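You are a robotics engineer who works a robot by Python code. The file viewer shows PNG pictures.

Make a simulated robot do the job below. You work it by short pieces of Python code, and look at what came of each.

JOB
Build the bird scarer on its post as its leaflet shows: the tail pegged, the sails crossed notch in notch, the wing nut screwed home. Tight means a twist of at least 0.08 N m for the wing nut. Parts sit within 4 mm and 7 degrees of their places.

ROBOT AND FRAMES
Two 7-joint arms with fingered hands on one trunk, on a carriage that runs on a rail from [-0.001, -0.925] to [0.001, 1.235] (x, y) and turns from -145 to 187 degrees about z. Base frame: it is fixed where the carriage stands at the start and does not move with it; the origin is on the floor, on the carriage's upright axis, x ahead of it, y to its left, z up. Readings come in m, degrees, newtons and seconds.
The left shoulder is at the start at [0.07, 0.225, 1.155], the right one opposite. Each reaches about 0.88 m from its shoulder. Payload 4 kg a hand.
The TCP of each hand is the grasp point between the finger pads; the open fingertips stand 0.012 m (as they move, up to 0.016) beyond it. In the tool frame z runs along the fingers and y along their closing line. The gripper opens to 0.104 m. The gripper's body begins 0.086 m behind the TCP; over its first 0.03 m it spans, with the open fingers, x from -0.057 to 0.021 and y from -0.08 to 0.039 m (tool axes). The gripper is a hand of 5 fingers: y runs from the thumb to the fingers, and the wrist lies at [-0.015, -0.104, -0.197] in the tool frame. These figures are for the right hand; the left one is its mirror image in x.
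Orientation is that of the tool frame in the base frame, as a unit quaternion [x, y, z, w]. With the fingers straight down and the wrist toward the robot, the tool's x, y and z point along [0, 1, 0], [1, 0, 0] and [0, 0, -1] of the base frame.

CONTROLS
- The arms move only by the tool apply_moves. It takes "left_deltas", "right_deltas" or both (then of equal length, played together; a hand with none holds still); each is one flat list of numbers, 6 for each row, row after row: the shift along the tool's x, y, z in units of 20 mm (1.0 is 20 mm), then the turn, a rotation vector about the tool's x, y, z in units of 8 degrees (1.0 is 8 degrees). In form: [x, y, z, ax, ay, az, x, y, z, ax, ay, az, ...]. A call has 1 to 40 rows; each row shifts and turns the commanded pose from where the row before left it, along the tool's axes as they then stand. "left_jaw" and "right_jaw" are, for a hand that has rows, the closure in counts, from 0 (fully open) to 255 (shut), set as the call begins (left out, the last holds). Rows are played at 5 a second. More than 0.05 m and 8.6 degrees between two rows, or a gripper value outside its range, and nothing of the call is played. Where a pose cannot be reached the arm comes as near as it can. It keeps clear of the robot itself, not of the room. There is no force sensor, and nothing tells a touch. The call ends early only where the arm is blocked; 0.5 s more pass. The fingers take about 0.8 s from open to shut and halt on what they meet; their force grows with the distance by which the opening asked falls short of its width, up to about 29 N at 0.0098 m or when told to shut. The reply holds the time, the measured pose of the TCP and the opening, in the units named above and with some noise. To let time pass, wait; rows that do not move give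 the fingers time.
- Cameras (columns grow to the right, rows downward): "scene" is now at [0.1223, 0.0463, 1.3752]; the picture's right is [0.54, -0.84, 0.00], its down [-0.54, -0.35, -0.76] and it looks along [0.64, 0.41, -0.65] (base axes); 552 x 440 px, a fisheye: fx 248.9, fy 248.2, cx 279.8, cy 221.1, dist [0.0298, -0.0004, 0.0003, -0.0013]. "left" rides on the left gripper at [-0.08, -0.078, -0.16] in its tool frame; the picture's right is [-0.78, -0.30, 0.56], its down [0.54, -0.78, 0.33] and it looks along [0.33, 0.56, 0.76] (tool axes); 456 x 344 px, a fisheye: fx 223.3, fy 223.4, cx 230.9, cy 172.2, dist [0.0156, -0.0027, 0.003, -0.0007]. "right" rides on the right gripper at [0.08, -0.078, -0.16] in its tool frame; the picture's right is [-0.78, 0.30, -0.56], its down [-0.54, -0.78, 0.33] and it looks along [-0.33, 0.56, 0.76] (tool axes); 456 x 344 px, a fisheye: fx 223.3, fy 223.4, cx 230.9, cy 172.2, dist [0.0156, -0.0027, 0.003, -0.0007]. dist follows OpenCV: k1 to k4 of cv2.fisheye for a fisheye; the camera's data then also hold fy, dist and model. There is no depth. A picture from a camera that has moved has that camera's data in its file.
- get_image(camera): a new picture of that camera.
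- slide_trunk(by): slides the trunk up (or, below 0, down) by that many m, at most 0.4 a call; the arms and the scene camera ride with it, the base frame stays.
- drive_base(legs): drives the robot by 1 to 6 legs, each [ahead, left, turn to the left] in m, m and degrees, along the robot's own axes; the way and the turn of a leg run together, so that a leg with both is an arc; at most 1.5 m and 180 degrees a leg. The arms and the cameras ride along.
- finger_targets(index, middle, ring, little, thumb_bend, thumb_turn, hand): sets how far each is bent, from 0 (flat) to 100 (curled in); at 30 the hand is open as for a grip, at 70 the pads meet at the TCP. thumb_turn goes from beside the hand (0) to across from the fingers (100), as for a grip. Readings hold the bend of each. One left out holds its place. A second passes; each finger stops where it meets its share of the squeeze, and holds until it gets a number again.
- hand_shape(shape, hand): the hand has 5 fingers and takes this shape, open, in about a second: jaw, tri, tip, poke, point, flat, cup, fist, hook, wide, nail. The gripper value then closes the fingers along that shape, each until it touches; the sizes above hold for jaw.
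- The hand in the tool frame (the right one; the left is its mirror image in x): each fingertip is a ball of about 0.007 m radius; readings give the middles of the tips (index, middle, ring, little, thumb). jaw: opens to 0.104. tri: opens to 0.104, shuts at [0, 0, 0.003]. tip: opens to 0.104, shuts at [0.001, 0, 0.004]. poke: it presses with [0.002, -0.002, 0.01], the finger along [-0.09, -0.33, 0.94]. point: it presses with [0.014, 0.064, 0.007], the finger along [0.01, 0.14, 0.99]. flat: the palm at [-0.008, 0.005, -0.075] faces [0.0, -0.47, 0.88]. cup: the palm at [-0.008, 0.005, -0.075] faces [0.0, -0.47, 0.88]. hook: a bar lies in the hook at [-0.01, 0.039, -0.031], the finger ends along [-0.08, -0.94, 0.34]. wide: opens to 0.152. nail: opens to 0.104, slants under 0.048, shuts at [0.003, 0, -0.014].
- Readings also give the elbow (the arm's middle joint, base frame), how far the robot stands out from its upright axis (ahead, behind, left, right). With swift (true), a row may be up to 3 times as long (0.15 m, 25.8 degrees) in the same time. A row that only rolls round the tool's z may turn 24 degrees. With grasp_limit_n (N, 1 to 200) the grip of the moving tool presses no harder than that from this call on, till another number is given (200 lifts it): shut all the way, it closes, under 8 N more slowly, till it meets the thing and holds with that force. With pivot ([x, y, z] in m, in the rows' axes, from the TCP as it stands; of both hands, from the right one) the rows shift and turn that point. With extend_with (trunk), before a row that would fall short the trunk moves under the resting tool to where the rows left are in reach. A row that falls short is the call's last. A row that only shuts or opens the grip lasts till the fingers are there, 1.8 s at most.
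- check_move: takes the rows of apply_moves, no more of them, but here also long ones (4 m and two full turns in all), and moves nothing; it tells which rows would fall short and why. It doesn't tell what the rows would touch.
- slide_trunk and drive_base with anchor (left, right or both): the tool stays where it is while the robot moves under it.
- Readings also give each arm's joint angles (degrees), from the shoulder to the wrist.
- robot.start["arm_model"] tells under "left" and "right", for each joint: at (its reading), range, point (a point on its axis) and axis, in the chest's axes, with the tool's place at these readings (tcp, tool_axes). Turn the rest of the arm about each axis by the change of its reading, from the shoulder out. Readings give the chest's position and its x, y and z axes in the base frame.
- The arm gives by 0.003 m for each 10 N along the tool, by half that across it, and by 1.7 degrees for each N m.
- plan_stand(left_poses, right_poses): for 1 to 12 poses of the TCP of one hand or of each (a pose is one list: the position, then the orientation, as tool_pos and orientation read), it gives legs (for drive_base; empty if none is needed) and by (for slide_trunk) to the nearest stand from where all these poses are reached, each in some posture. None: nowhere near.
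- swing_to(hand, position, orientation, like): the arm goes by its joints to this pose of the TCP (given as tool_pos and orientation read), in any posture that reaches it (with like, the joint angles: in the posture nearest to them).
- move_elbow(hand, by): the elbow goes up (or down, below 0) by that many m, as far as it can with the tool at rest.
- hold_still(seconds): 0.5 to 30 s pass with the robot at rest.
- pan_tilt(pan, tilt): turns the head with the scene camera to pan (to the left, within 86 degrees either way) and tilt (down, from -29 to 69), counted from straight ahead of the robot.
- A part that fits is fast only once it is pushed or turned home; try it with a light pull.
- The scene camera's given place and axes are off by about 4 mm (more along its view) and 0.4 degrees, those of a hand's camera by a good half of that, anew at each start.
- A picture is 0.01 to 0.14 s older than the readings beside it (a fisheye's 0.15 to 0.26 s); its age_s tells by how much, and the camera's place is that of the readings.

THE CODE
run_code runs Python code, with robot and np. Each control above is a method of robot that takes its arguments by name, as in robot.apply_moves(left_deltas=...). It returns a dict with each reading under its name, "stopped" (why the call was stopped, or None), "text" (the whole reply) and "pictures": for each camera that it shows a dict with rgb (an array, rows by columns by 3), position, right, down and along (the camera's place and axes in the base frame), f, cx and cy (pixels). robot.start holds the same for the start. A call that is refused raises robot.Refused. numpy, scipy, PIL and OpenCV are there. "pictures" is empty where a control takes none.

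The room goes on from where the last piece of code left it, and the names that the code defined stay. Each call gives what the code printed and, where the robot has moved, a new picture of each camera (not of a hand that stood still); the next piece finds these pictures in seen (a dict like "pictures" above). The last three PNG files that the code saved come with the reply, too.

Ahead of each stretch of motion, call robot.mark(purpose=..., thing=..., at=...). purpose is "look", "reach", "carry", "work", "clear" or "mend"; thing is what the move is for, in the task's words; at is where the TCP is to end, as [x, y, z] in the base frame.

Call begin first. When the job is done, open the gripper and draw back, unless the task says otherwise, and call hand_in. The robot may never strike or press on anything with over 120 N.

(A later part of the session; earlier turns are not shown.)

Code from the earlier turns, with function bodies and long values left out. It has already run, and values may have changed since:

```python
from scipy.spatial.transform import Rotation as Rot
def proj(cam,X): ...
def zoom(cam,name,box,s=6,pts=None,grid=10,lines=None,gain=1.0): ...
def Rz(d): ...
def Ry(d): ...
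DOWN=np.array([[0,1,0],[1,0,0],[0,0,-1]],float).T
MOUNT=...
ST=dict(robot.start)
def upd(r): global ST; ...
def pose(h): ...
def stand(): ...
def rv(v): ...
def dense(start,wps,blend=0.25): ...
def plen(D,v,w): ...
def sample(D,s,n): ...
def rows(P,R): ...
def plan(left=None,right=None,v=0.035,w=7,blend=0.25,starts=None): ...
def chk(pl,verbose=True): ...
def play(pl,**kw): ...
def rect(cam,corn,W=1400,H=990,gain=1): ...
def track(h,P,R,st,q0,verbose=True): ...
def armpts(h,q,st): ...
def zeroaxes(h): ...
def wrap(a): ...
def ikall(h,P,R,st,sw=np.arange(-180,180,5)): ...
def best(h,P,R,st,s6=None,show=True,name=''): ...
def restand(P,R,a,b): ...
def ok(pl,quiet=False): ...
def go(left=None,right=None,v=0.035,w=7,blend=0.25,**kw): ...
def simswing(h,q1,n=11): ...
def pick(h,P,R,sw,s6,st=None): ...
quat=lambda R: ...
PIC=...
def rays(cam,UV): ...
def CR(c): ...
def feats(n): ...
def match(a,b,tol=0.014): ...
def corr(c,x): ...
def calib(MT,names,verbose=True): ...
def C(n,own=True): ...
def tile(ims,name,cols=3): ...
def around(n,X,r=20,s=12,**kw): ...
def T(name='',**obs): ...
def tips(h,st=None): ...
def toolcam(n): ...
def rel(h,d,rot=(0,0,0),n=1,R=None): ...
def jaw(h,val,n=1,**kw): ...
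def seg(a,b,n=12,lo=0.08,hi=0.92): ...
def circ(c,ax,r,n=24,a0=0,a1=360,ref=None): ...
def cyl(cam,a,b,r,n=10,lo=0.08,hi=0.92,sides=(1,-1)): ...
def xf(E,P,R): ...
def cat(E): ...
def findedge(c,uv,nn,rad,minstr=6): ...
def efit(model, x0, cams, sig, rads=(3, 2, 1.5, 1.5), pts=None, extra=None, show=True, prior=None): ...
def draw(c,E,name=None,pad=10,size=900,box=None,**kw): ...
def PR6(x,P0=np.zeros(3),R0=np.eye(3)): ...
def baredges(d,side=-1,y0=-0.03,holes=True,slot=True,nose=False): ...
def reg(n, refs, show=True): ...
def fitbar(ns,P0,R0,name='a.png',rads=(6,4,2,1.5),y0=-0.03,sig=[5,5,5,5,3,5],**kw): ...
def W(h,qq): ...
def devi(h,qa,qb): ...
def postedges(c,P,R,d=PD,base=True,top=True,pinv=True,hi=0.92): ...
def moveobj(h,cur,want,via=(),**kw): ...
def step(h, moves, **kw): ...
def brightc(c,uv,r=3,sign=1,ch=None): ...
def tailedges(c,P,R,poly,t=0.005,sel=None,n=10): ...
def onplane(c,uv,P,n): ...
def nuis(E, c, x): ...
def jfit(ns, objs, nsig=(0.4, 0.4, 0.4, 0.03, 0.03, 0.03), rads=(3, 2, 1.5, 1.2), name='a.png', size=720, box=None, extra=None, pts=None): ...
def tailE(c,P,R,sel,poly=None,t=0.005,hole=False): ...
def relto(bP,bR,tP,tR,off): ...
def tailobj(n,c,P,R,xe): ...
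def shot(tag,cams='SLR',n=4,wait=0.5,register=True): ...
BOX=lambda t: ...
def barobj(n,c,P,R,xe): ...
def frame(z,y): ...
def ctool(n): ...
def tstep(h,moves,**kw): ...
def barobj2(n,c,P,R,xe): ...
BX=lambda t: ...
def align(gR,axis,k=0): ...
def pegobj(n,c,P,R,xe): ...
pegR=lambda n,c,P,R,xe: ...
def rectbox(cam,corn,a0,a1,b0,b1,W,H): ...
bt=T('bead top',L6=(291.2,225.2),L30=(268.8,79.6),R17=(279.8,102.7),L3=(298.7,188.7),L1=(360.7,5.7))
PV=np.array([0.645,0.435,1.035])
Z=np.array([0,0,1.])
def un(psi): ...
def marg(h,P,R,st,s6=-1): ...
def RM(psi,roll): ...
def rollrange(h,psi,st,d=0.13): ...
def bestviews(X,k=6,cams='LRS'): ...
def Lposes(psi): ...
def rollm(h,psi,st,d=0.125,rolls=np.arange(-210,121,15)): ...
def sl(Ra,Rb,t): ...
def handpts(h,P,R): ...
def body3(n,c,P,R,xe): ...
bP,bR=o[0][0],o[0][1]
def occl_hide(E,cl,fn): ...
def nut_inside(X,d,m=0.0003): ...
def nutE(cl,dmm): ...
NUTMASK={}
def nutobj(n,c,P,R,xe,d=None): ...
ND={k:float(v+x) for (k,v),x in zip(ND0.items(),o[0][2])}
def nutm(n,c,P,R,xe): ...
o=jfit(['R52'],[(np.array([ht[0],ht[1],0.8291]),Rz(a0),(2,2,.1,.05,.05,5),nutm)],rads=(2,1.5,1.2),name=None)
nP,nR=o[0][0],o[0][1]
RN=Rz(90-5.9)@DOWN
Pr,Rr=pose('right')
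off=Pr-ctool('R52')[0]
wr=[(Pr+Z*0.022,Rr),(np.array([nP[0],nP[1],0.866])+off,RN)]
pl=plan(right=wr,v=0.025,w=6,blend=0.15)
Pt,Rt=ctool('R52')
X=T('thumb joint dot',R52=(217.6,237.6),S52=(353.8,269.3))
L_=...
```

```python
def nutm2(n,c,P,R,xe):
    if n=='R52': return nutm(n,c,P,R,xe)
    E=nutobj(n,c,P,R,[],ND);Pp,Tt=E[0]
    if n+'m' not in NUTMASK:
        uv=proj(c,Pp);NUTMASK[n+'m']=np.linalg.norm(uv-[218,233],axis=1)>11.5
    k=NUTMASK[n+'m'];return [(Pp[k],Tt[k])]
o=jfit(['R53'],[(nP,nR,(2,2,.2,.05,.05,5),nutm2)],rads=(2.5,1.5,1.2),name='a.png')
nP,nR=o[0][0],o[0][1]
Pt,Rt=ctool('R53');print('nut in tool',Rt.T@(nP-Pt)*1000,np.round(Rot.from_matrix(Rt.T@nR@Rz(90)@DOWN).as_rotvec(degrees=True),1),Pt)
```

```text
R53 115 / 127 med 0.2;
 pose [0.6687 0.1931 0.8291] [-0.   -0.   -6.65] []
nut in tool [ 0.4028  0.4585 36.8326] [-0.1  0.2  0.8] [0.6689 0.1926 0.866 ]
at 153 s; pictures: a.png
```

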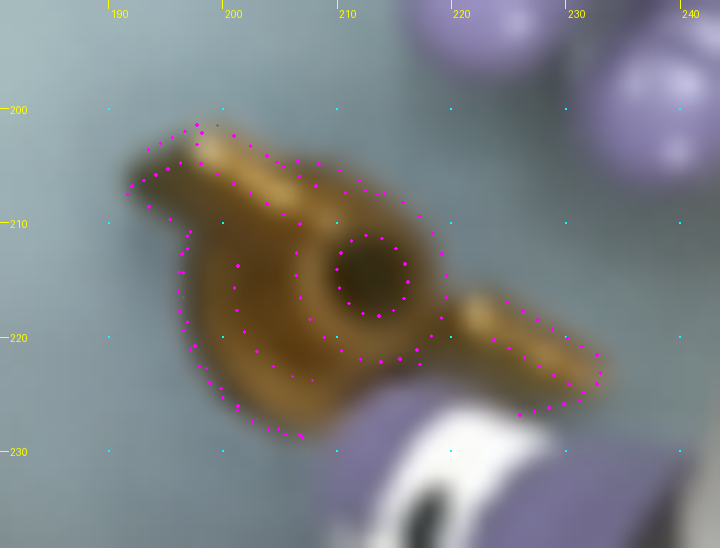

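```python
tstep('right',[([0.5,2.3,12],[0,0,0.8],2),([0,0,9],[0,0,0],2),([0,0,3.5],[0,0,0],1)])
print(ST['right_fingertips'],ST['t'])
shot('54',cams='R')
Pt,Rt=ctool('R54');print('nut in tool',Rt.T@(nP-Pt)*1000,Pt)
tp=np.array(ST['right_fingertips'])[[0,1,4]]@Rt.T+Pt;print(tp)
tile([draw(C('R54'),nutobj('R54',C('R54'),nP,nR,[],ND),pad=35,size=900,pts=tp)],'a.png',1)
```

```text
right moved mm [  0.4   3.4 -23.6] at [0.6697 0.1964 0.8436] w 0.0227 t 153.8
[[0.009, 0.0186, 0.0038], [-0.009, 0.0191, 0.0045], [-0.025, -0.0069, -0.0551], [-0.0364, -0.0084, -0.0625], [-0.0005, -0.0203, 0.0027]] 153.8
R54 361 [-1.04 -1.57  0.59 -0.08  0.15  0.11] [0.39 0.5  0.38 0.03 0.01 0.03]
nut in tool [-0.9051 -1.684  13.925 ] [0.6679 0.1949 0.8431]
[[0.6611 0.2144 0.8392]
 [0.6791 0.2128 0.8386]
 [0.6661 0.1746 0.8404]]
at 154 s; pictures: scene, right, a.png
```

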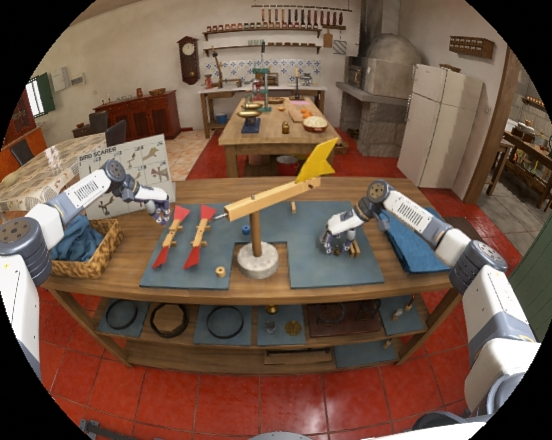

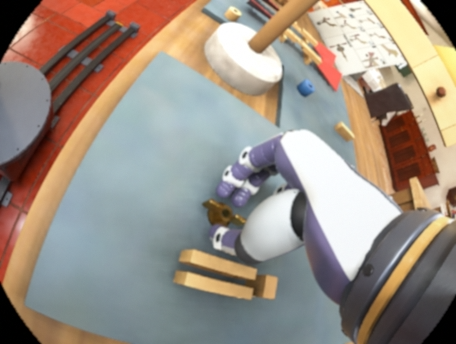

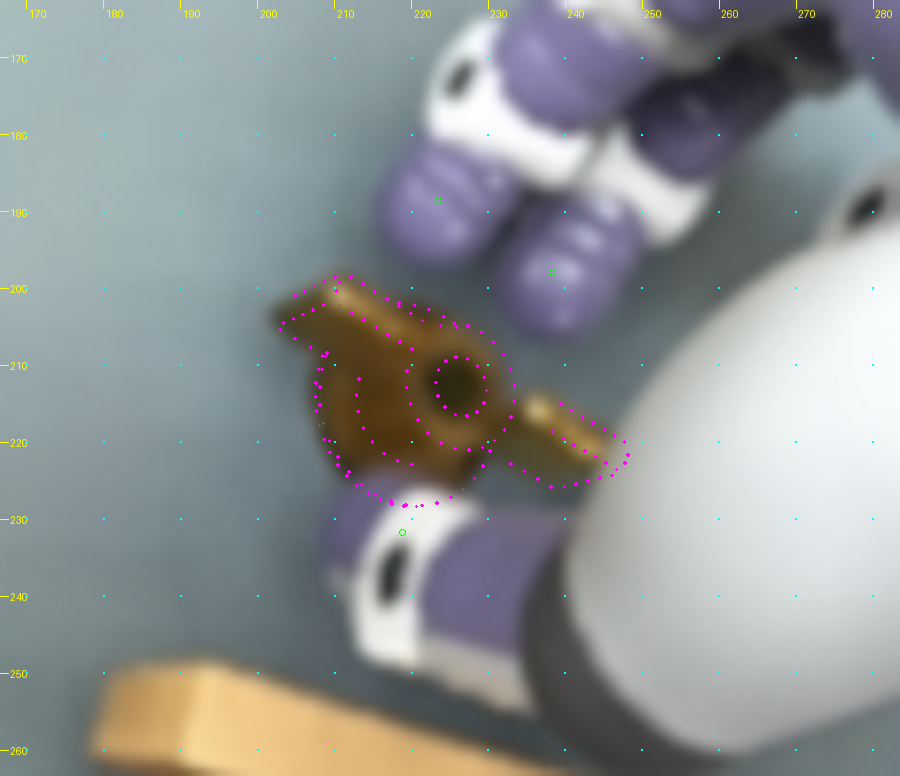

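```python
tstep('right',[([-0.3,-0.6,2.0],[0,0,0],1)])
jaw('right',245,grasp_limit_n=6)
shot('55',cams='SR')
print(ST['right_fingertips'],ST['right_gripper_width'],ST['t'])
Pt,Rt=ctool('R55');print('nut in tool',Rt.T@(nP-Pt)*1000,Pt)
tp=np.array(ST['right_fingertips'])[[0,1,4]]@Rt.T+Pt;print(tp)
tile([draw(C('R55'),nutobj('R55',C('R55'),nP,nR,[],ND),pad=25,size=900,pts=tp),around('S55',nP,r=15,s=25,pts=tp)],'a.png',2)
```

```text
right moved mm [ 0.1 -0.5 -0.2] at [0.6696 0.1959 0.8434] w 0.0229 t 154.6
right width 0.0103 [70.0, 68.0, 96.0, 98.0, 64.0, 100.0] [[8.8, 7.3, 2.4], [-8.9, 10.2, 4.1], [-25.7, -7.2, -57.4], [-35.7, -8.3, -63.4], [-0.6, -15.7, 3.3]]
S55 1242 [-1.37  0.09 -0.42  0.04  0.01 -0.07] [0.33 0.16 0.26 0.01 0.01 0.01]
R55 286 [-0.84 -0.3   2.58 -0.09 -0.04 -0.03] [0.42 0.53 0.44 0.04 0.02 0.03]
[[0.0077, 0.0072, 0.0026], [-0.0075, 0.0087, 0.0036], [-0.025, -0.0066, -0.0618], [-0.0359, -0.0066, -0.0663], [-0.0009, -0.0155, 0.0029]] 0.0089 156.0
nut in tool [ 0.2076 -1.7363 13.091 ] [0.669  0.1947 0.8422]
[[0.6622 0.2028 0.8396]
 [0.6775 0.2025 0.8387]
 [0.6681 0.1792 0.8393]]
at 156 s; pictures: scene, right, a.png
```

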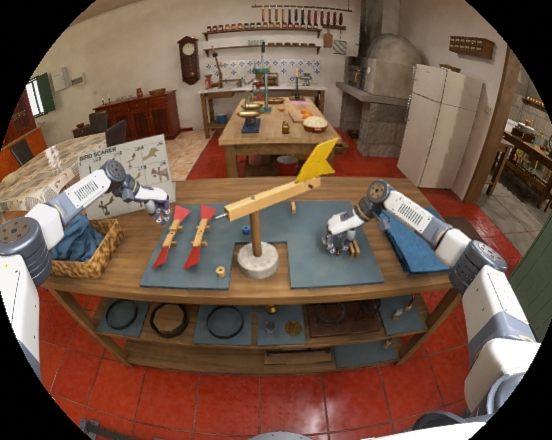

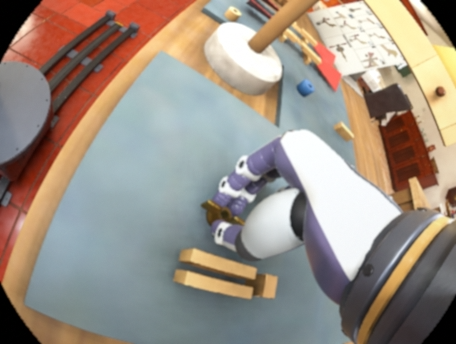

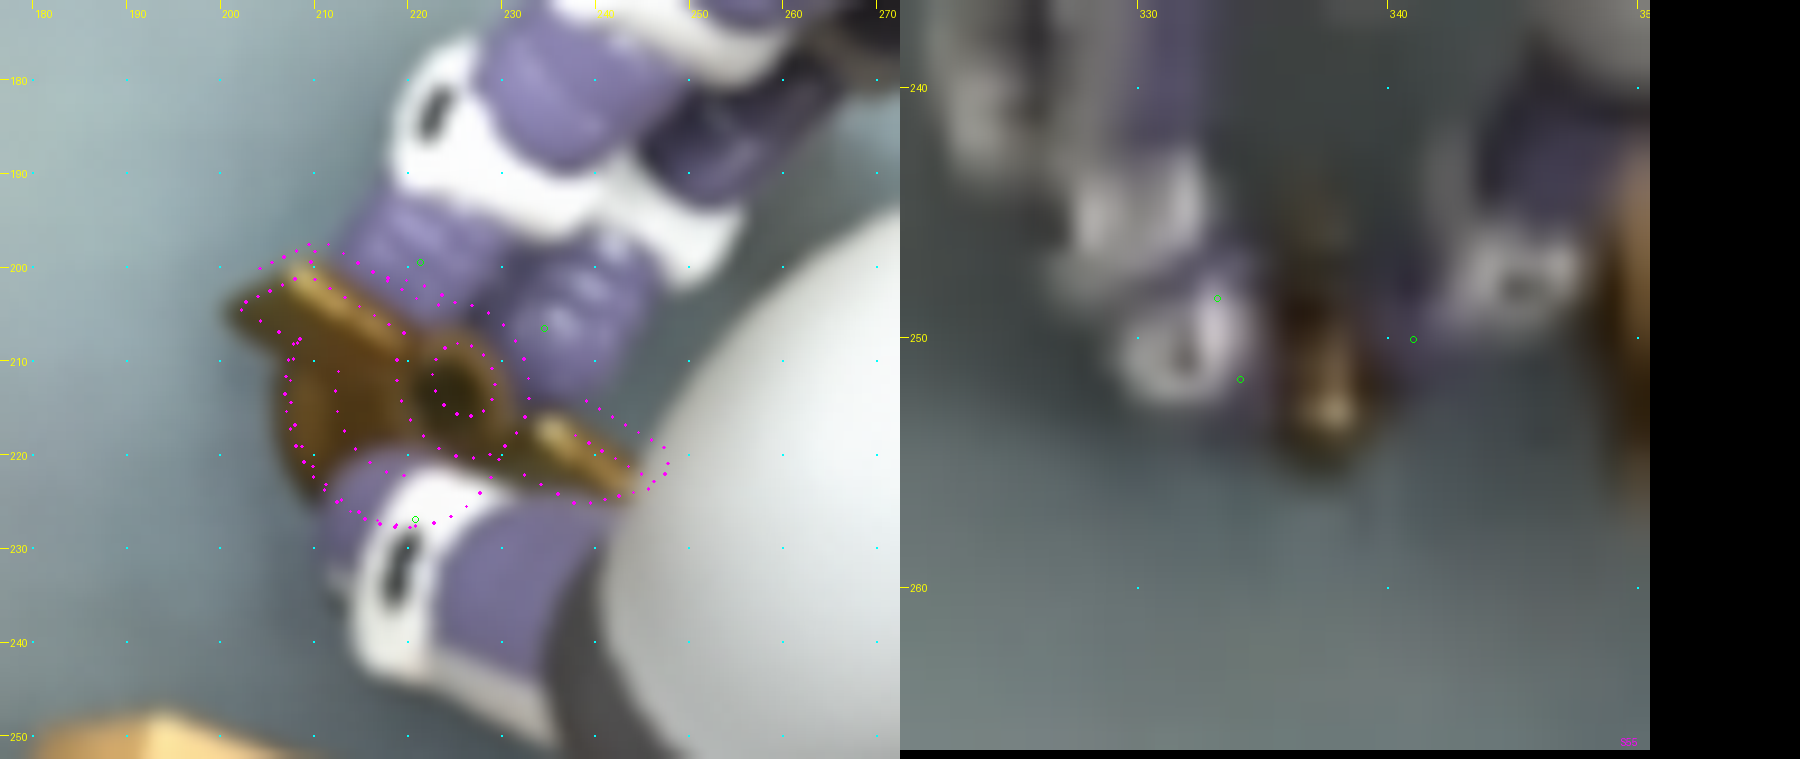

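```python
def camat(h,P,R):
    p,M=MOUNT[h];c=dict(PIC[('L' if h=='left' else 'R')+'50']);c['position']=np.array(P)+R@p;c['right'],c['down'],c['along']=(R@M).T;return c
u,n=un(37.85);tipP=bP+bR@[0,0.1215,0];print(tipP,ST['left_elbow'])
SL=(0.62,-28,1.15)
for yaw,tilt,P in [(30,0,[0.55,0.37,1.03]),(45,0,[0.53,0.40,1.03]),(45,15,[0.53,0.39,1.06]),(40,15,[0.54,0.385,1.05]),(40,25,[0.55,0.39,1.07]),(50,25,[0.53,0.40,1.08])]:
    R=Rz(yaw)@Ry(-tilt)@DOWN;c=camat('right',P,R);d=tipP-c['position']
    hp=handpts('right',np.array(P),R)
    A_=PV+np.array([[a*u+b*n+z*Z for a in (0.09,0.12,0.15) for b in np.linspace(-0.15,0,8) for z in (-0.03,0.03)]])[0]
    bar=PV+np.linspace(-0.225,0.122,40)[:,None]*u
    print(yaw,tilt,P,'uv',np.round(proj(c,[tipP,tipP+u*0.03,tipP-u*0.046])).tolist(),'dist',round(np.linalg.norm(d),3),'unz',np.round([-d@u,-d@n,-d[2]],2),'clr A',round(np.linalg.norm(hp[:,None]-A_[None],axis=2).min(),3),'bar',round(np.linalg.norm(hp[:,None]-bar[None],axis=2).min(),3),round(marg('right',P,R,stand())),round(marg('right',P,R,SL)))
print(restand(ST['left_elbow'],np.eye(3),stand(),SL)[0])
for nm,(P,R) in Lposes(37.85).items(): best('left',P,R,SL,-1,name=nm)
```

```text
[0.5703 0.5319 1.0379] [0.3282, 0.8121, 1.1714]
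30 0 [0.55, 0.37, 1.03] uv [[160.0, 59.0], [135.0, 45.0], [198.0, 81.0]] dist 0.238 unz [-0.03 -0.18  0.15] clr A 0.083 bar 0.092 32 44
45 0 [0.53, 0.4, 1.03] uv [[218.0, 84.0], [198.0, 66.0], [249.0, 112.0]] dist 0.252 unz [-0.01 -0.2   0.15] clr A 0.042 bar 0.09 33 43
45 15 [0.53, 0.39, 1.06] uv [[188.0, 112.0], [170.0, 97.0], [215.0, 134.0]] dist 0.291 unz [-0.02 -0.24  0.16] clr A 0.057 bar 0.117 23 52
40 15 [0.54, 0.385, 1.05] uv [[175.0, 100.0], [156.0, 86.0], [205.0, 123.0]] dist 0.277 unz [-0.02 -0.23  0.15] clr A 0.07 bar 0.111 23 52
40 25 [0.55, 0.39, 1.07] uv [[154.0, 127.0], [135.0, 114.0], [184.0, 148.0]] dist 0.285 unz [-0.02 -0.24  0.14] clr A 0.068 bar 0.102 20 52
50 25 [0.53, 0.4, 1.08] uv [[181.0, 144.0], [165.0, 130.0], [207.0, 166.0]] dist 0.308 unz [-0.03 -0.26  0.15] clr A 0.047 bar 0.114 21 52
[0.5081 0.7838 1.1714]
left bead margin 36 sw 55 [ 68.  24. -50.  38.  79. -64. -46.] elbow [0.49 0.75 1.05] sw range -15 125
left A margin 31 sw 60 [ 65.  46. -45.  36.  95. -84. -81.] elbow [0.48 0.88 1.06] sw range -15 125
left B margin 34 sw 55 [ 67.  36. -45.  36.  89. -80. -73.] elbow [0.49 0.83 1.05] sw range -15 125
left mb margin 26 sw 80 [ 34.  58. -63. 113. -97. -53. 146.] elbow [0.4  0.98 0.99] sw range -15 125
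left mb0 margin 22 sw 75 [   9.   60.  -38.  121. -106.  -47.  150.] elbow [0.34 1.02 0.97] sw range -15 125
left mA margin 31 sw 10 [   1.    9.    8.  113.  133.  -27. -108.] elbow [0.22 0.82 0.81] sw range -15 125
left mB margin 27 sw 55 [  18.   53.  -11.  117.  118.  -38. -139.] elbow [0.37 0.98 0.96] sw range -15 125
left mB0 margin 20 sw 55 [   4.   54.    3.  124.  120.  -41. -140.] elbow [0.33 1.01 0.95] sw range -15 125
at 156 s; pictures: none, as the robot has not moved
```

```python
robot.mark(purpose="carry",thing="wing nut (lift it and keep it ready beside the stud)",at=[0.55,0.375,1.04])
step('right',[([0,1,6],[0,0,0],2),([0,3,28],[0,0,0],3)])
shot('56',cams='SR')
print(ST['right_fingertips'],ST['right_gripper_width'],ST['t'])
tile([zoom(C(n),None,(190,180,260,245),12) for n in ('R55','R56')],'a.png',2)
```

```text
right moved mm [ 0.5  4.5 30.1] at [0.6708 0.1984 0.8747] w 0.0071 t 157.5
S56 1207 [-1.22 -0.02 -0.23  0.03  0.01 -0.07] [0.3  0.16 0.25 0.01 0.01 0.01]
R56 207 [-0.36 -0.19  0.77 -0.05 -0.06  0.08] [0.48 0.52 0.43 0.03 0.02 0.03]
[[0.0074, 0.0088, 0.0046], [-0.0088, 0.0083, 0.0044], [-0.0247, -0.0051, -0.0635], [-0.0366, -0.0053, -0.0699], [-0.0004, -0.0134, 0.0034]] 0.0071 158.0
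at 158 s; pictures: scene, right, a.png
```

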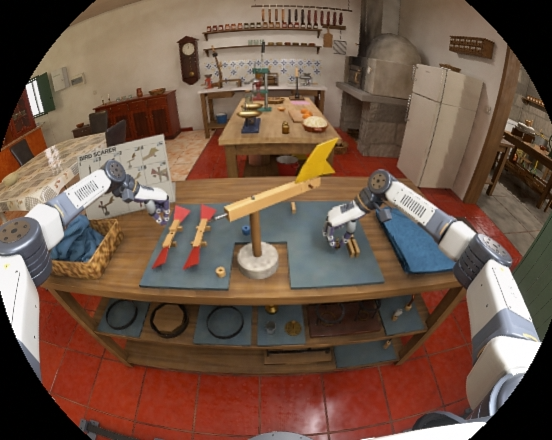

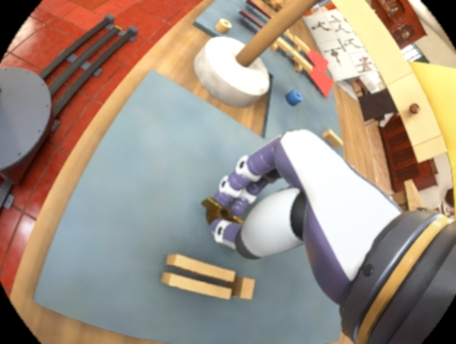

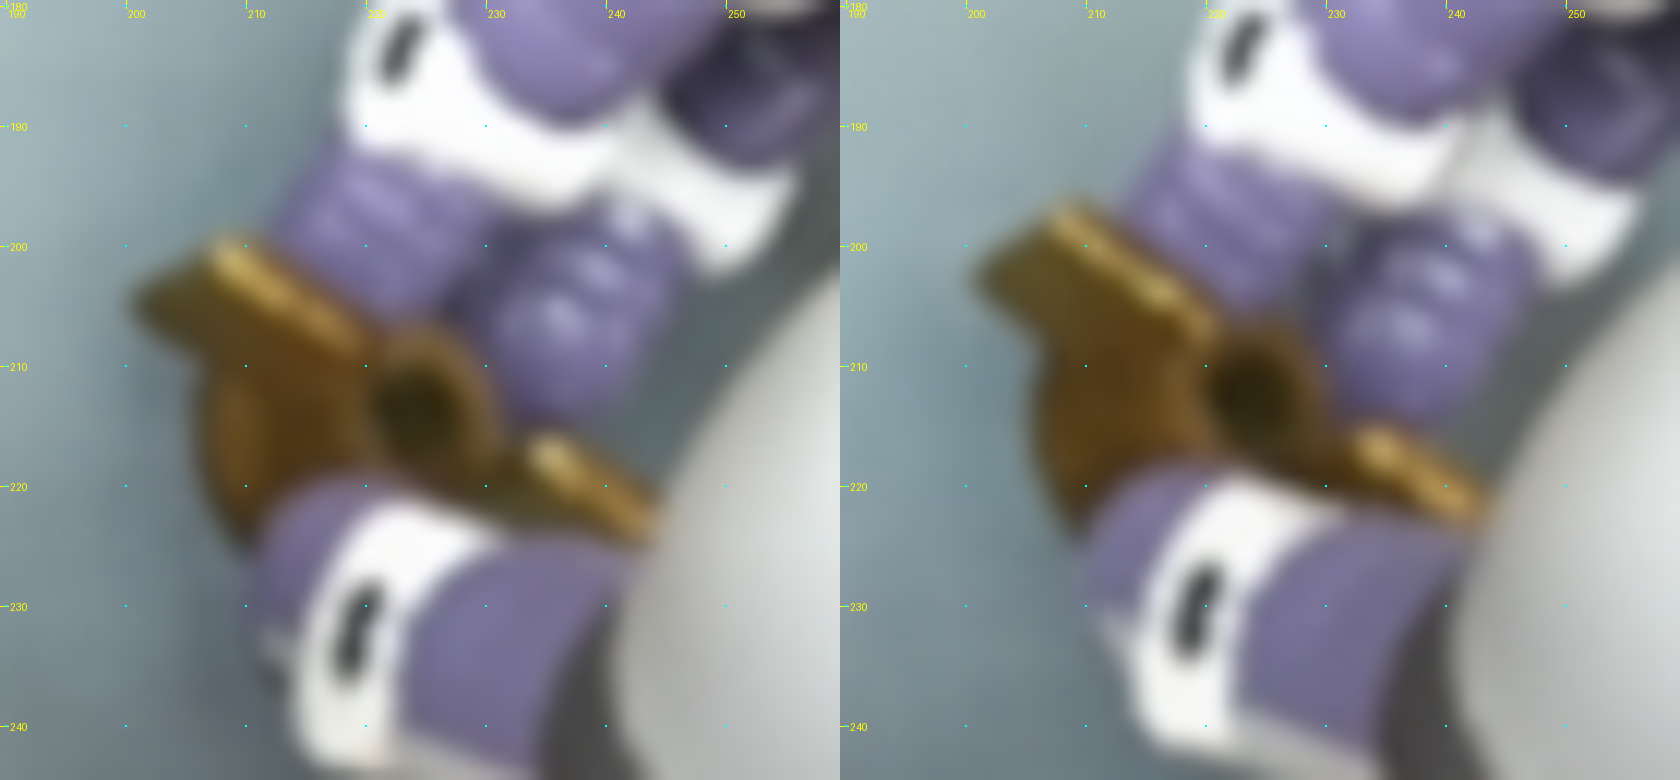

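```python
RW=Rz(33)@Ry(-8)@DOWN;PW=np.array([0.55,0.372,1.04])
Pr,Rr=pose('right')
go(right=[([0.60,0.245,0.96],sl(Rr,RW,0.45)),(PW,RW)],v=0.035,w=7)
robot.mark(purpose="reach",thing="blue bead",at=[0.7746,0.479,0.847])
hm=np.radians((6.2-28)/2);dy=0.62-0.391
r=upd(robot.drive_base(legs=[[float(dy*np.sin(hm)),float(dy*np.cos(hm)),-34.2]],anchor='right'))
print(r['text'][:300]);print(stand(),pose('left')[0],pose('right')[0],ST['left_joint angles'],ST['right_joint angles'],ST['t'])
```

```text
right at [0.5492 0.3714 1.0408] err mm [-0.8 -0.6  0.8] deg [ 0.   0.1 -0.4] w 0.0079 q [ 86.  43. -73. 117.  61. -73.  49.]
t: 165.9
left_tool_pos: [0.7777, 0.4951, 0.9372]
left_orientation: [0.996, 0.085, 0.002, -0.001]
left_gripper_width: 0.0
left_shape: tip
left_bend: [70.0, 100.0, 100.0, 100.0, 70.0, 100.0]
left_fingertips: [[-0.0021, 0.0055, 0.0047], [0.0086, -0.002, -0.0593], [0.0251, -0.0046, -0.0659], [0.0367, -0
(0.6166, -28.3, 1.157) [0.7777 0.4951 0.9372] [0.5498 0.3708 1.0397] [94.1, 30.6, -107.6, 41.0, 133.0, -57.4, -53.6] [84.9, 22.9, -71.3, 86.9, 83.0, -61.8, 1.6] 165.9
at 166 s; pictures: scene, right, left
```

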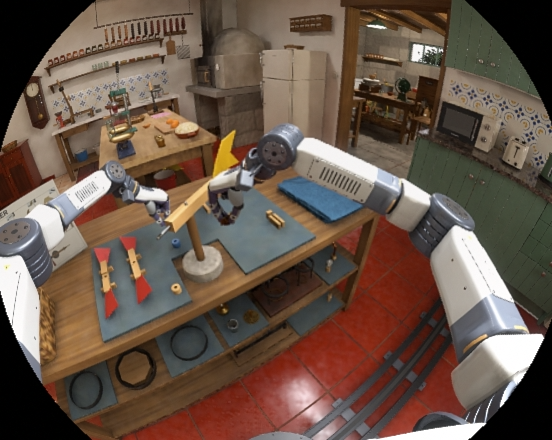

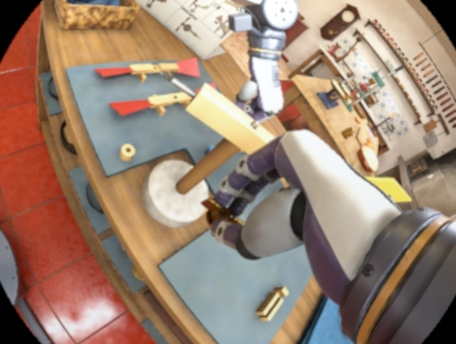

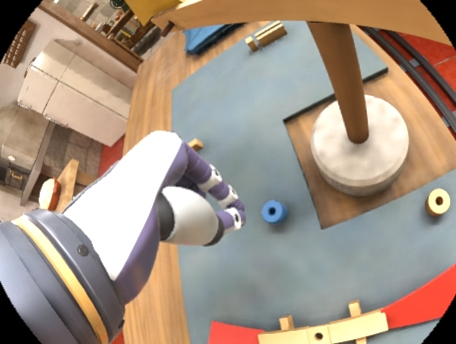

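```python
upd(robot.hand_shape(shape='tri',hand='left'))
shot('57')
def beadobj(n,c,P,R,xe):
    r,h,ro=(0.012+xe[0]*1e-3,0.024+xe[1]*1e-3,0.0038+xe[2]*1e-3) if len(xe) else BEAD
    cl=R.T@(c['position']-P);cam=dict(position=cl);E=[]
    top=cl[2]>h;bot=cl[2]<0
    E+=[circ([0,0,h],[0,0,1],r,28)] if top else [circ([0,0,h],[0,0,1],r,14,-80,80,ref=cl)]
    E+=[circ([0,0,0],[0,0,1],r,28)] if bot else [circ([0,0,0],[0,0,1],r,14,-80,80,ref=cl)]
    if top: E+=[circ([0,0,h],[0,0,1],ro,14)]
    E+=cyl(cam,[0,0,0],[0,0,h],r,8,.1,.9)
    return xf(E,P,R)
o=jfit(['L57','L36','L33','L50'],[(np.array([bt[0],bt[1],0.828]),np.eye(3),(1.5,1.5,.5,.03,.03,.01),beadobj,[0,0,0],[1,1,1])],rads=(2.5,1.5,1.2),name='a.png',size=500)
dP=o[0][0];xe=o[0][2];BEAD=(0.012+xe[0]*1e-3,0.024+xe[1]*1e-3,0.0038+xe[2]*1e-3)
print(ctool('L57')[0],pose('left')[0],ST['left_fingertips'])
tile([around('R57',tipP,r=40,s=11),around('S57',tipP,r=22,s=20)],'b.png',2)
```

```text
S57 1145 [-0.71  0.59 -1.69  0.08  0.03 -0.07] [0.33 0.2  0.26 0.01 0.02 0.01]
L57 230 [ 1.55  0.02 -3.12  0.16 -0.07 -0.13] [0.31 0.33 0.39 0.03 0.02 0.03]
R57 790 [-0.79 -1.01  1.3  -0.03  0.04 -0.03] [0.19 0.28 0.27 0.02 0.01 0.02]
  L57 69 / 72 med 0.28;  L36 71 / 72 med 0.19;  L33 72 / 72 med 0.19;  L50 72 / 72 med 0.18;
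 pose [0.7752 0.4787 0.8299] [-0. -0.  0.] [ 1.1 -2.4  0.6]
[0.7754 0.4958 0.9376] [0.7774 0.4955 0.9376] [[-0.0077, 0.0565, 0.0037], [0.0096, 0.0586, 0.0039], [0.025, -0.0069, -0.0551], [0.0359, -0.0081, -0.0621], [0.0003, -0.0589, 0.0022]]
at 175 s; pictures: scene, left, a.png, b.png
```

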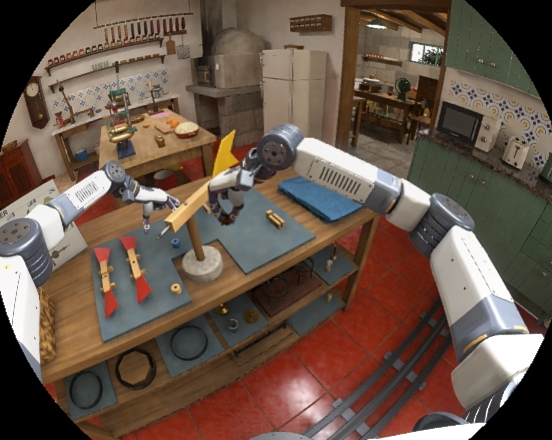

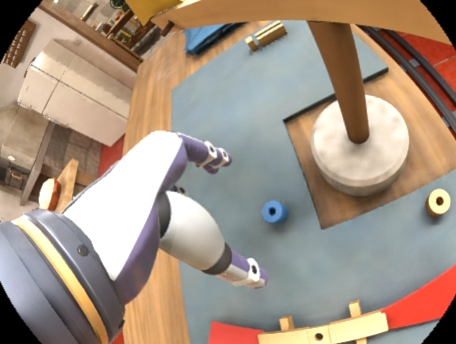

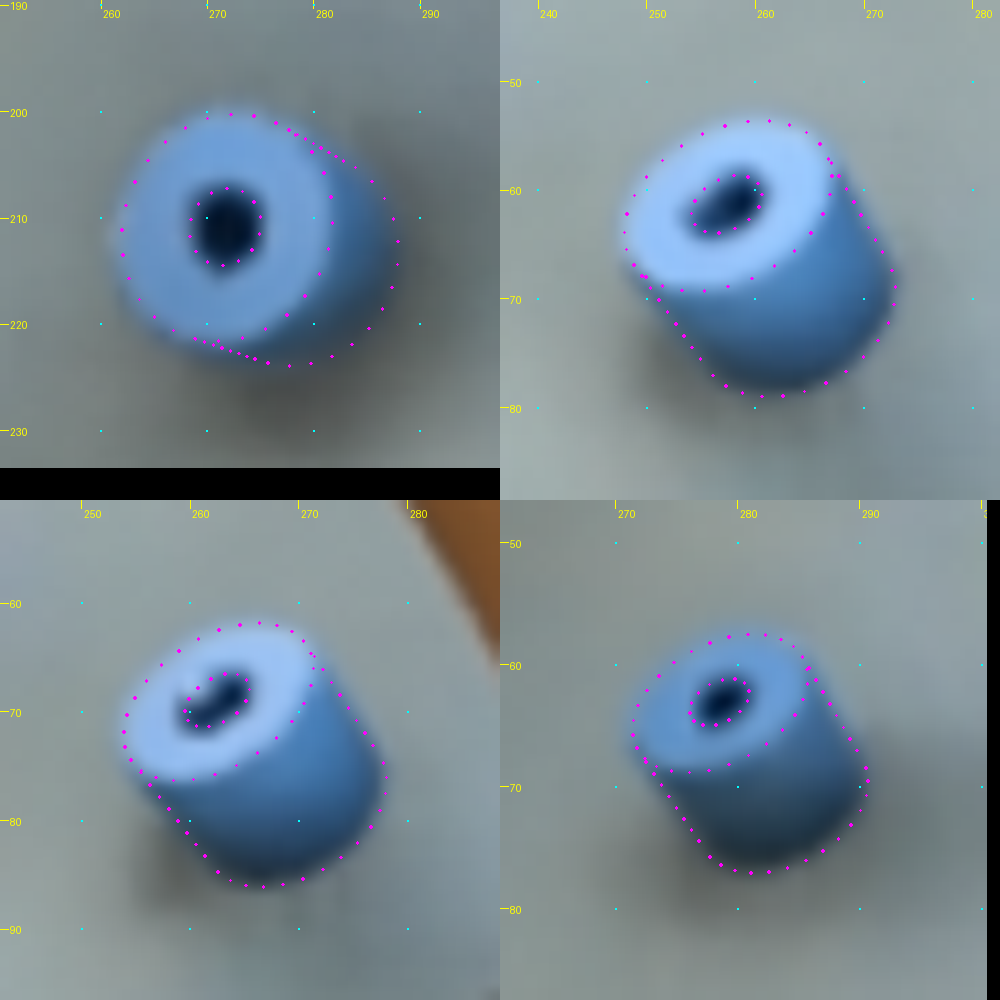

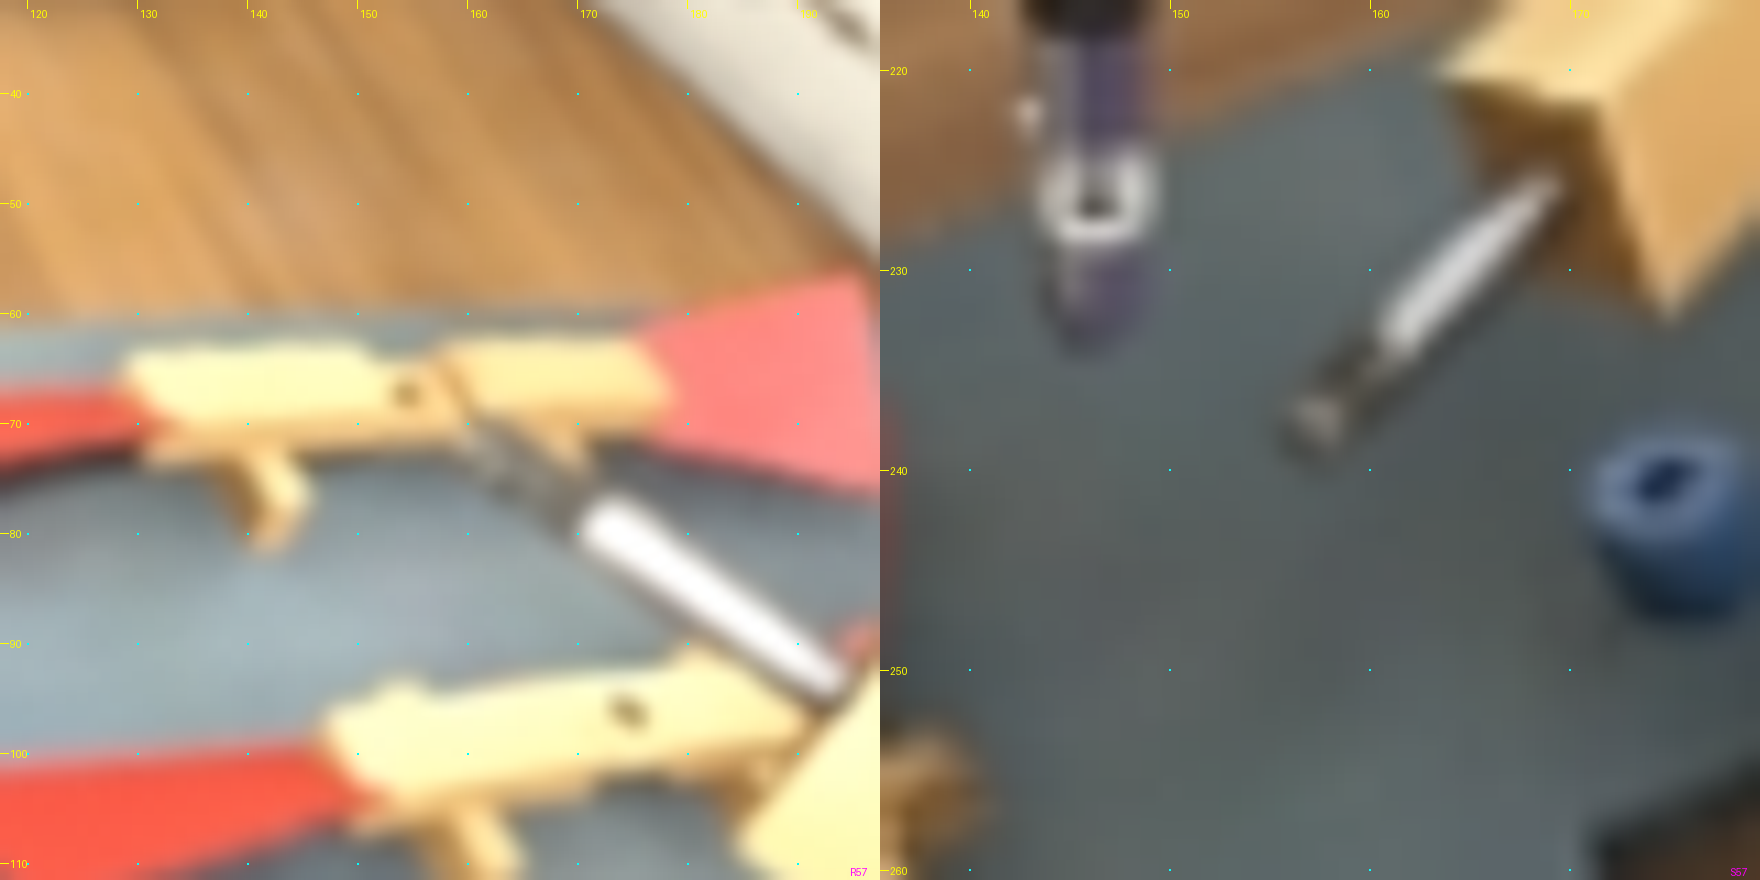

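```python
def bodypts(psi):
    u,n=un(psi);return np.r_[PV+np.linspace(-0.225,0.122,70)[:,None]*u+Z*0.002,np.array([[0.645,0.435,z] for z in np.arange(0.85,1.03,0.01)])]
def chk(pl):
    out={}
    for h,(P,R) in pl.items():
        r=rows(P,R)
        if len(r)>40:
            idx=np.unique(np.round(np.linspace(0,len(P)-1,41)).astype(int));r=rows(P[idx],R[idx])
        out[h]=robot.check_move(**{h+'_deltas':r.ravel().tolist()})
    return out
Pl,Rl=pose('left');u,n=un(37.85)
Pg=np.array([dP[0],dP[1],0.847])
for roll in (0,20,45):
    Rm=RM(37.85,roll)
    wl=[(Pg,Rl),(Pg+[0,0.005,0.04],Rl),([0.74,0.60,0.96],sl(Rl,Rm,0.2)),([0.62,0.63,1.025],sl(Rl,Rm,0.7)),(tipP+u*0.05,Rm),(tipP-u*0.035,Rm)]
    pl=plan(left=wl,v=0.045,w=8);r=chk(pl)['left'];print(roll,len(pl['left'][0]),r['text'][:400])
    B_=bodypts(37.85)
    print([int(1000*np.linalg.norm(handpts('left',P,R)[:,None]-B_[None],axis=2).min()) for P,R in zip(*pl['left'])])
```

```text
0 20 every row is in reach
left fingertips at the last pose, as now bent (base frame): [[0.588, 0.495, 1.095], [0.602, 0.506, 1.097], [0.578, 0.562, 1.031], [0.583, 0.575, 1.03], [0.593, 0.502, 0.979]]
[120, 113, 101, 97, 110, 127, 147, 149, 140, 131, 124, 123, 114, 99, 77, 56, 41, 5, 2, 1]
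20 19 every row is in reach
left fingertips at the last pose, as now bent (base frame): [[0.573, 0.484, 1.088], [0.585, 0.493, 1.096], [0.579, 0.563, 1.04], [0.583, 0.575, 1.042], [0.609, 0.514, 0.982]]
[120, 113, 100, 97, 111, 130, 145, 141, 129, 118, 113, 114, 105, 84, 60, 42, 7, 2, 1]
45 20 every row is in reach
left fingertips at the last pose, as now bent (base frame): [[0.558, 0.472, 1.072], [0.566, 0.479, 1.086], [0.576, 0.561, 1.05], [0.578, 0.572, 1.057], [0.626, 0.528, 0.996]]
[120, 113, 101, 97, 108, 124, 138, 138, 125, 112, 103, 101, 106, 101, 78, 56, 40, 5, 2, 1]
at 178 s; pictures: scene
```

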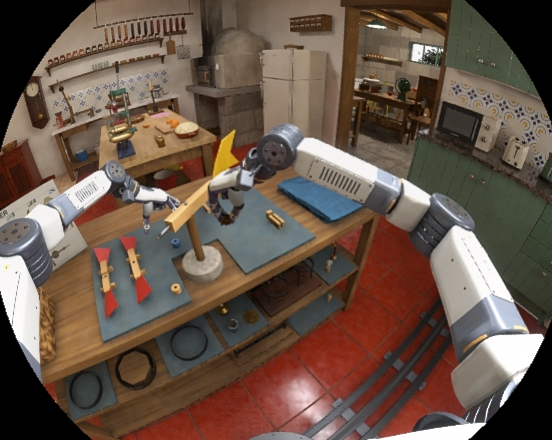

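```python
Pt,Rt=ctool('L57');d=(Pg-Pt)*1000+Rt@[-0.3,0.5,0];print(d)
rot=Rot.from_matrix(Rz(-80)@DOWN@Rt.T).as_rotvec(degrees=True)*[1,1,0]
step('left',[([d[0]*.3,d[1]*.3,-6],rot*0.3,1),([d[0]*.7,d[1]*.7,-44],rot*0.7,3),([0,0,d[2]+50+8],[0,0,0],2),([0,0,-8],[0,0,0],1)],left_jaw=145)
print(ST['left_fingertips'],ST['t'])
shot('58',cams='L')
Pt,Rt=ctool('L58');print('bead in tool',Rt.T@(dP-Pt)*1000,Pt,ST['left_fingertips'])
tile([draw(C('L58'),beadobj('L58',C('L58'),dP,np.eye(3),[]),pad=35,size=900)],'a.png',1)
```

```text
[ -0.4391 -17.6268 -90.6478]
left moved mm [ -0.9 -17.1 -89.9] at [0.7765 0.4784 0.8477] w 0.0459 t 181.4
[[-0.0082, 0.0294, 0.0039], [0.0096, 0.0294, 0.0036], [0.025, -0.0069, -0.0551], [0.0366, -0.0081, -0.062], [-0.0003, -0.0305, 0.0036]] 181.4
L58 105 [ 0.67 -0.33 -2.99  0.03 -0.08 -0.09] [0.53 0.63 0.55 0.04 0.03 0.04]
bead in tool [ 0.7864 -0.1883 19.1029] [0.7744 0.4784 0.849 ] [[-0.0082, 0.0294, 0.0039], [0.0096, 0.0294, 0.0036], [0.025, -0.0069, -0.0551], [0.0366, -0.0081, -0.062], [0.0005, -0.0311, 0.0028]]
at 182 s; pictures: scene, left, a.png
```

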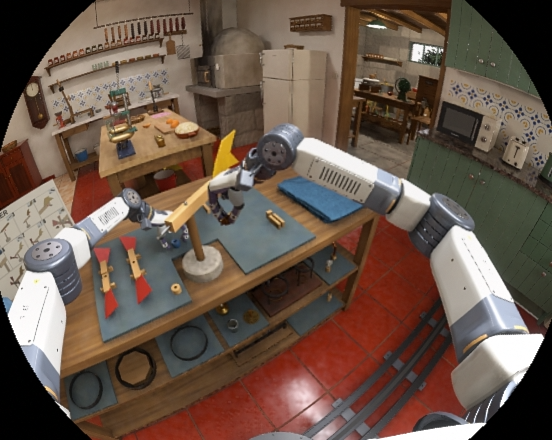

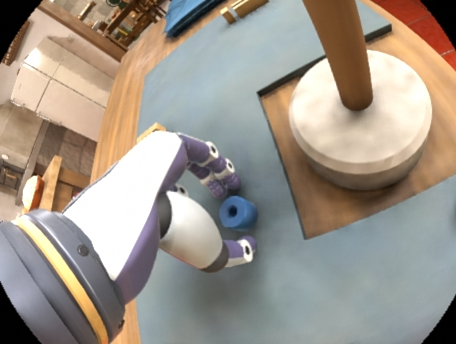

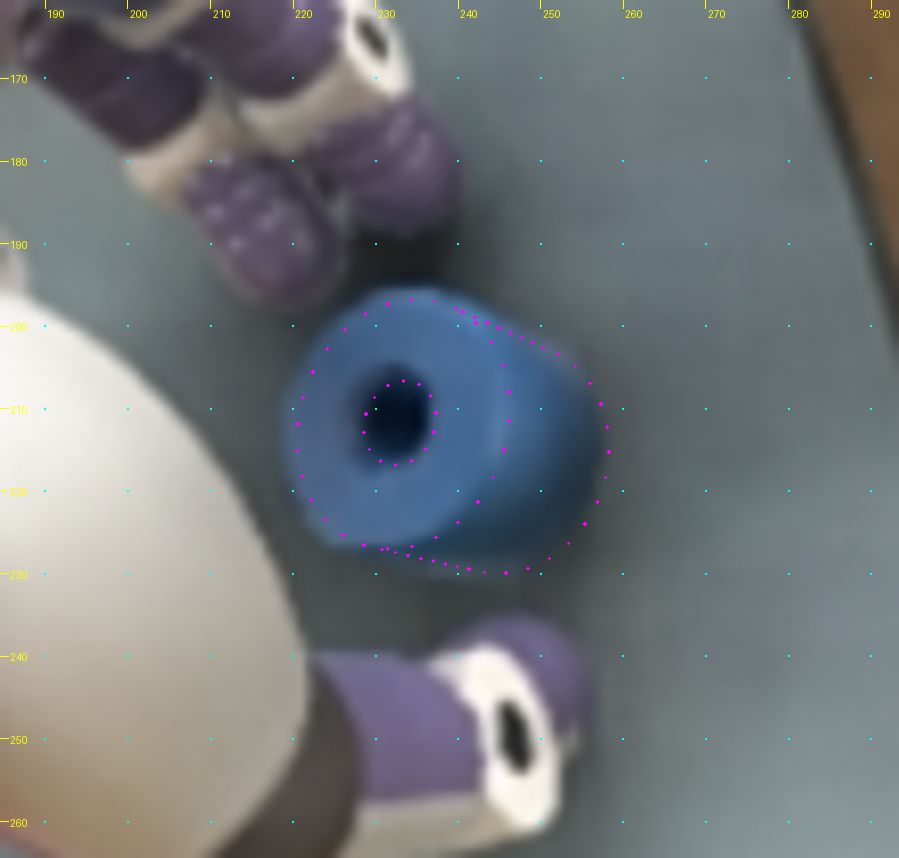

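```python
tstep('left',[([0.5,0,2.0],[0,0,0],1),([0,0,0],[0,0,0],4)],left_jaw=215,grasp_limit_n=8)
print(ST['left_fingertips'],ST['left_gripper_width'],ST['t'])
shot('59',cams='L',wait=0.5)
print(ST['left_fingertips'],ST['left_gripper_width'],ST['t'])
tile([zoom(C(n),None,(200,170,275,255),10) for n in ('L58','L59')],'a.png',2)
```

```text
left moved mm [ 0.2 -0.7 -2.2] at [0.7767 0.4777 0.8455] w 0.0249 t 183.3
[[-0.0078, 0.0191, 0.0047], [0.0082, 0.0173, 0.0031], [0.0252, -0.0062, -0.0621], [0.0357, -0.0074, -0.0683], [0.0, -0.0181, 0.0023]] 0.0249 183.3
L59 62 [-1.24 -0.36 -0.25  0.02 -0.12 -0.06] [0.71 0.93 0.97 0.05 0.03 0.04]
[[-0.0094, 0.0179, 0.0035], [0.0094, 0.0169, 0.004], [0.0257, -0.0048, -0.0643], [0.0369, -0.0064, -0.0699], [0.0002, -0.0181, 0.003]] 0.0216 183.8
at 184 s; pictures: scene, left, a.png
```

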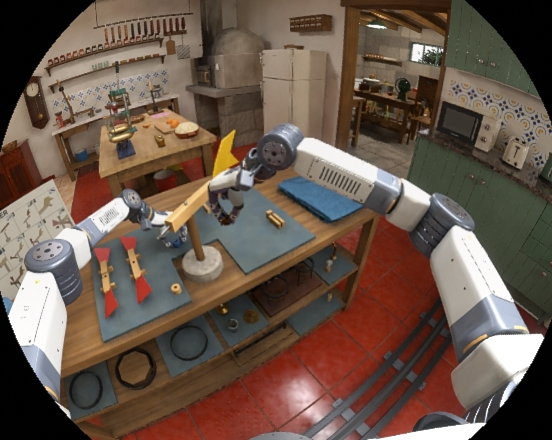

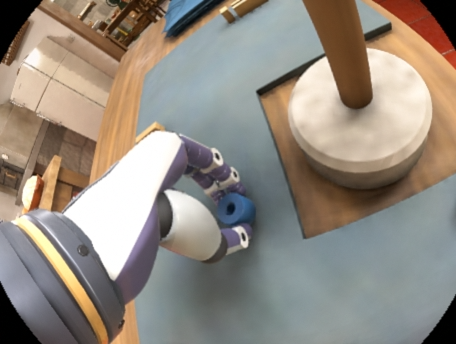

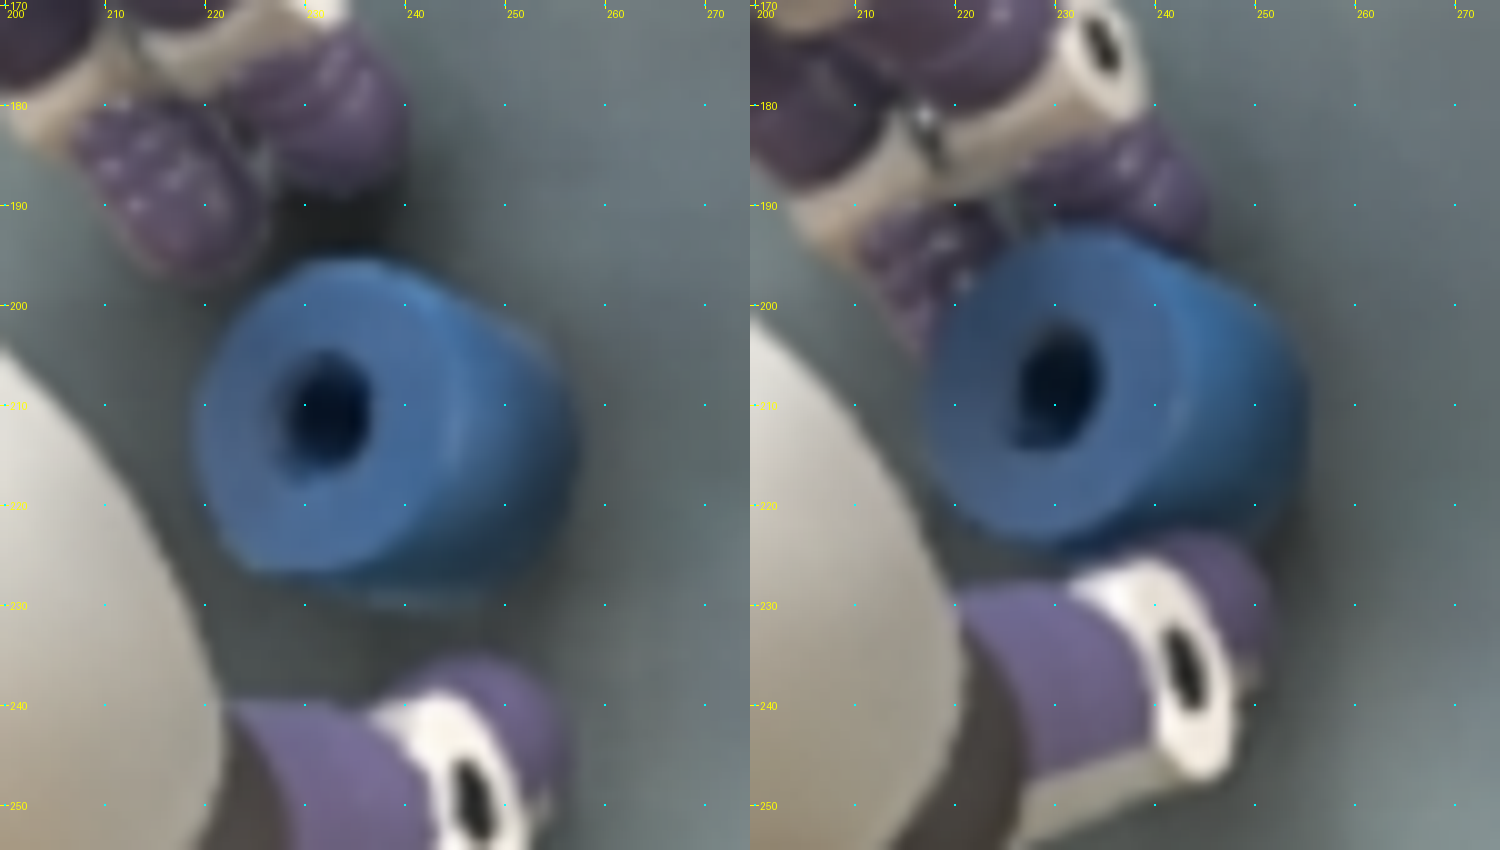

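```python
def body4(n,c,P,R,xe,y1=-0.06,stud=(0.079,0.106)):
    cl=R.T@(c['position']-P);w,h=.0121,.0151;E=[];y0=0.07
    vis={'x':np.sign(cl[0]) if abs(cl[0])>w else 0,'z':np.sign(cl[2]) if abs(cl[2])>h else 0}
    y1=BY.get(n[0],y1)
    for sx in (1,-1):
        for sz in (1,-1):
            if sx==vis['x'] or sz==vis['z']: E.append(seg([sx*w,y0,sz*h],[sx*w,y1,sz*h],20,0,1))
    yn=0.075
    for sx in (1,-1):
        if cl[1]>yn or sx==vis['x']: E.append(seg([sx*w,yn,-h],[sx*w,yn,h],5,.2,.8))
    for sz in (1,-1):
        if cl[1]>yn or sz==vis['z']: E.append(seg([-w,yn,sz*h],[w,yn,sz*h],5,.2,.8))
    return xf(E,P,R)
BY={'R':0.0,'S':-0.06,'L':-0.06}
o=jfit(['S57','R57'],[(bP,bR,(.7,.7,.7,1,1,2),body4)],rads=(3,2,1.5,1.2),name='a.png',size=800)
bP,bR=o[0][0],o[0][1];tipP=bP+bR@[0,0.1215,0];print(tipP)
ub=bR[:,1];Rm=frame(-ub,Z)
Pl,Rl=pose('left')
wl=[(Pl+[0,0.004,0.04],Rl),([0.74,0.60,0.96],sl(Rl,Rm,0.2)),([0.61,0.63,1.025],sl(Rl,Rm,0.72)),(tipP+ub*0.065,sl(Rl,Rm,0.97)),(tipP+ub*0.032,Rm)]
pl=plan(left=wl,v=0.035,w=7);ok(pl);print(np.round(pl['left'][0],3))
```

```text
S57 78 / 80 med 0.08;  R57 76 / 80 med 0.09;
 pose [0.645  0.4355 1.0345] [ 1.11 -0.1  35.42] []
[0.5746 0.5345 1.0369]
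left 18 rows ok
[[0.777 0.478 0.846]
 [0.777 0.479 0.859]
 [0.775 0.487 0.884]
 [0.767 0.512 0.905]
 [0.759 0.54  0.922]
 [0.75  0.568 0.94 ]
 [0.739 0.594 0.957]
 [0.721 0.604 0.969]
 [0.703 0.609 0.978]
 [0.685 0.613 0.988]
 [0.666 0.617 0.997]
 [0.648 0.621 1.006]
 [0.63  0.625 1.015]
 [0.611 0.626 1.023]
 [0.59  0.618 1.029]
 [0.569 0.606 1.032]
 [0.549 0.592 1.036]
 [0.548 0.572 1.038]
 [0.556 0.561 1.037]]
at 184 s; pictures: scene, a.png
```

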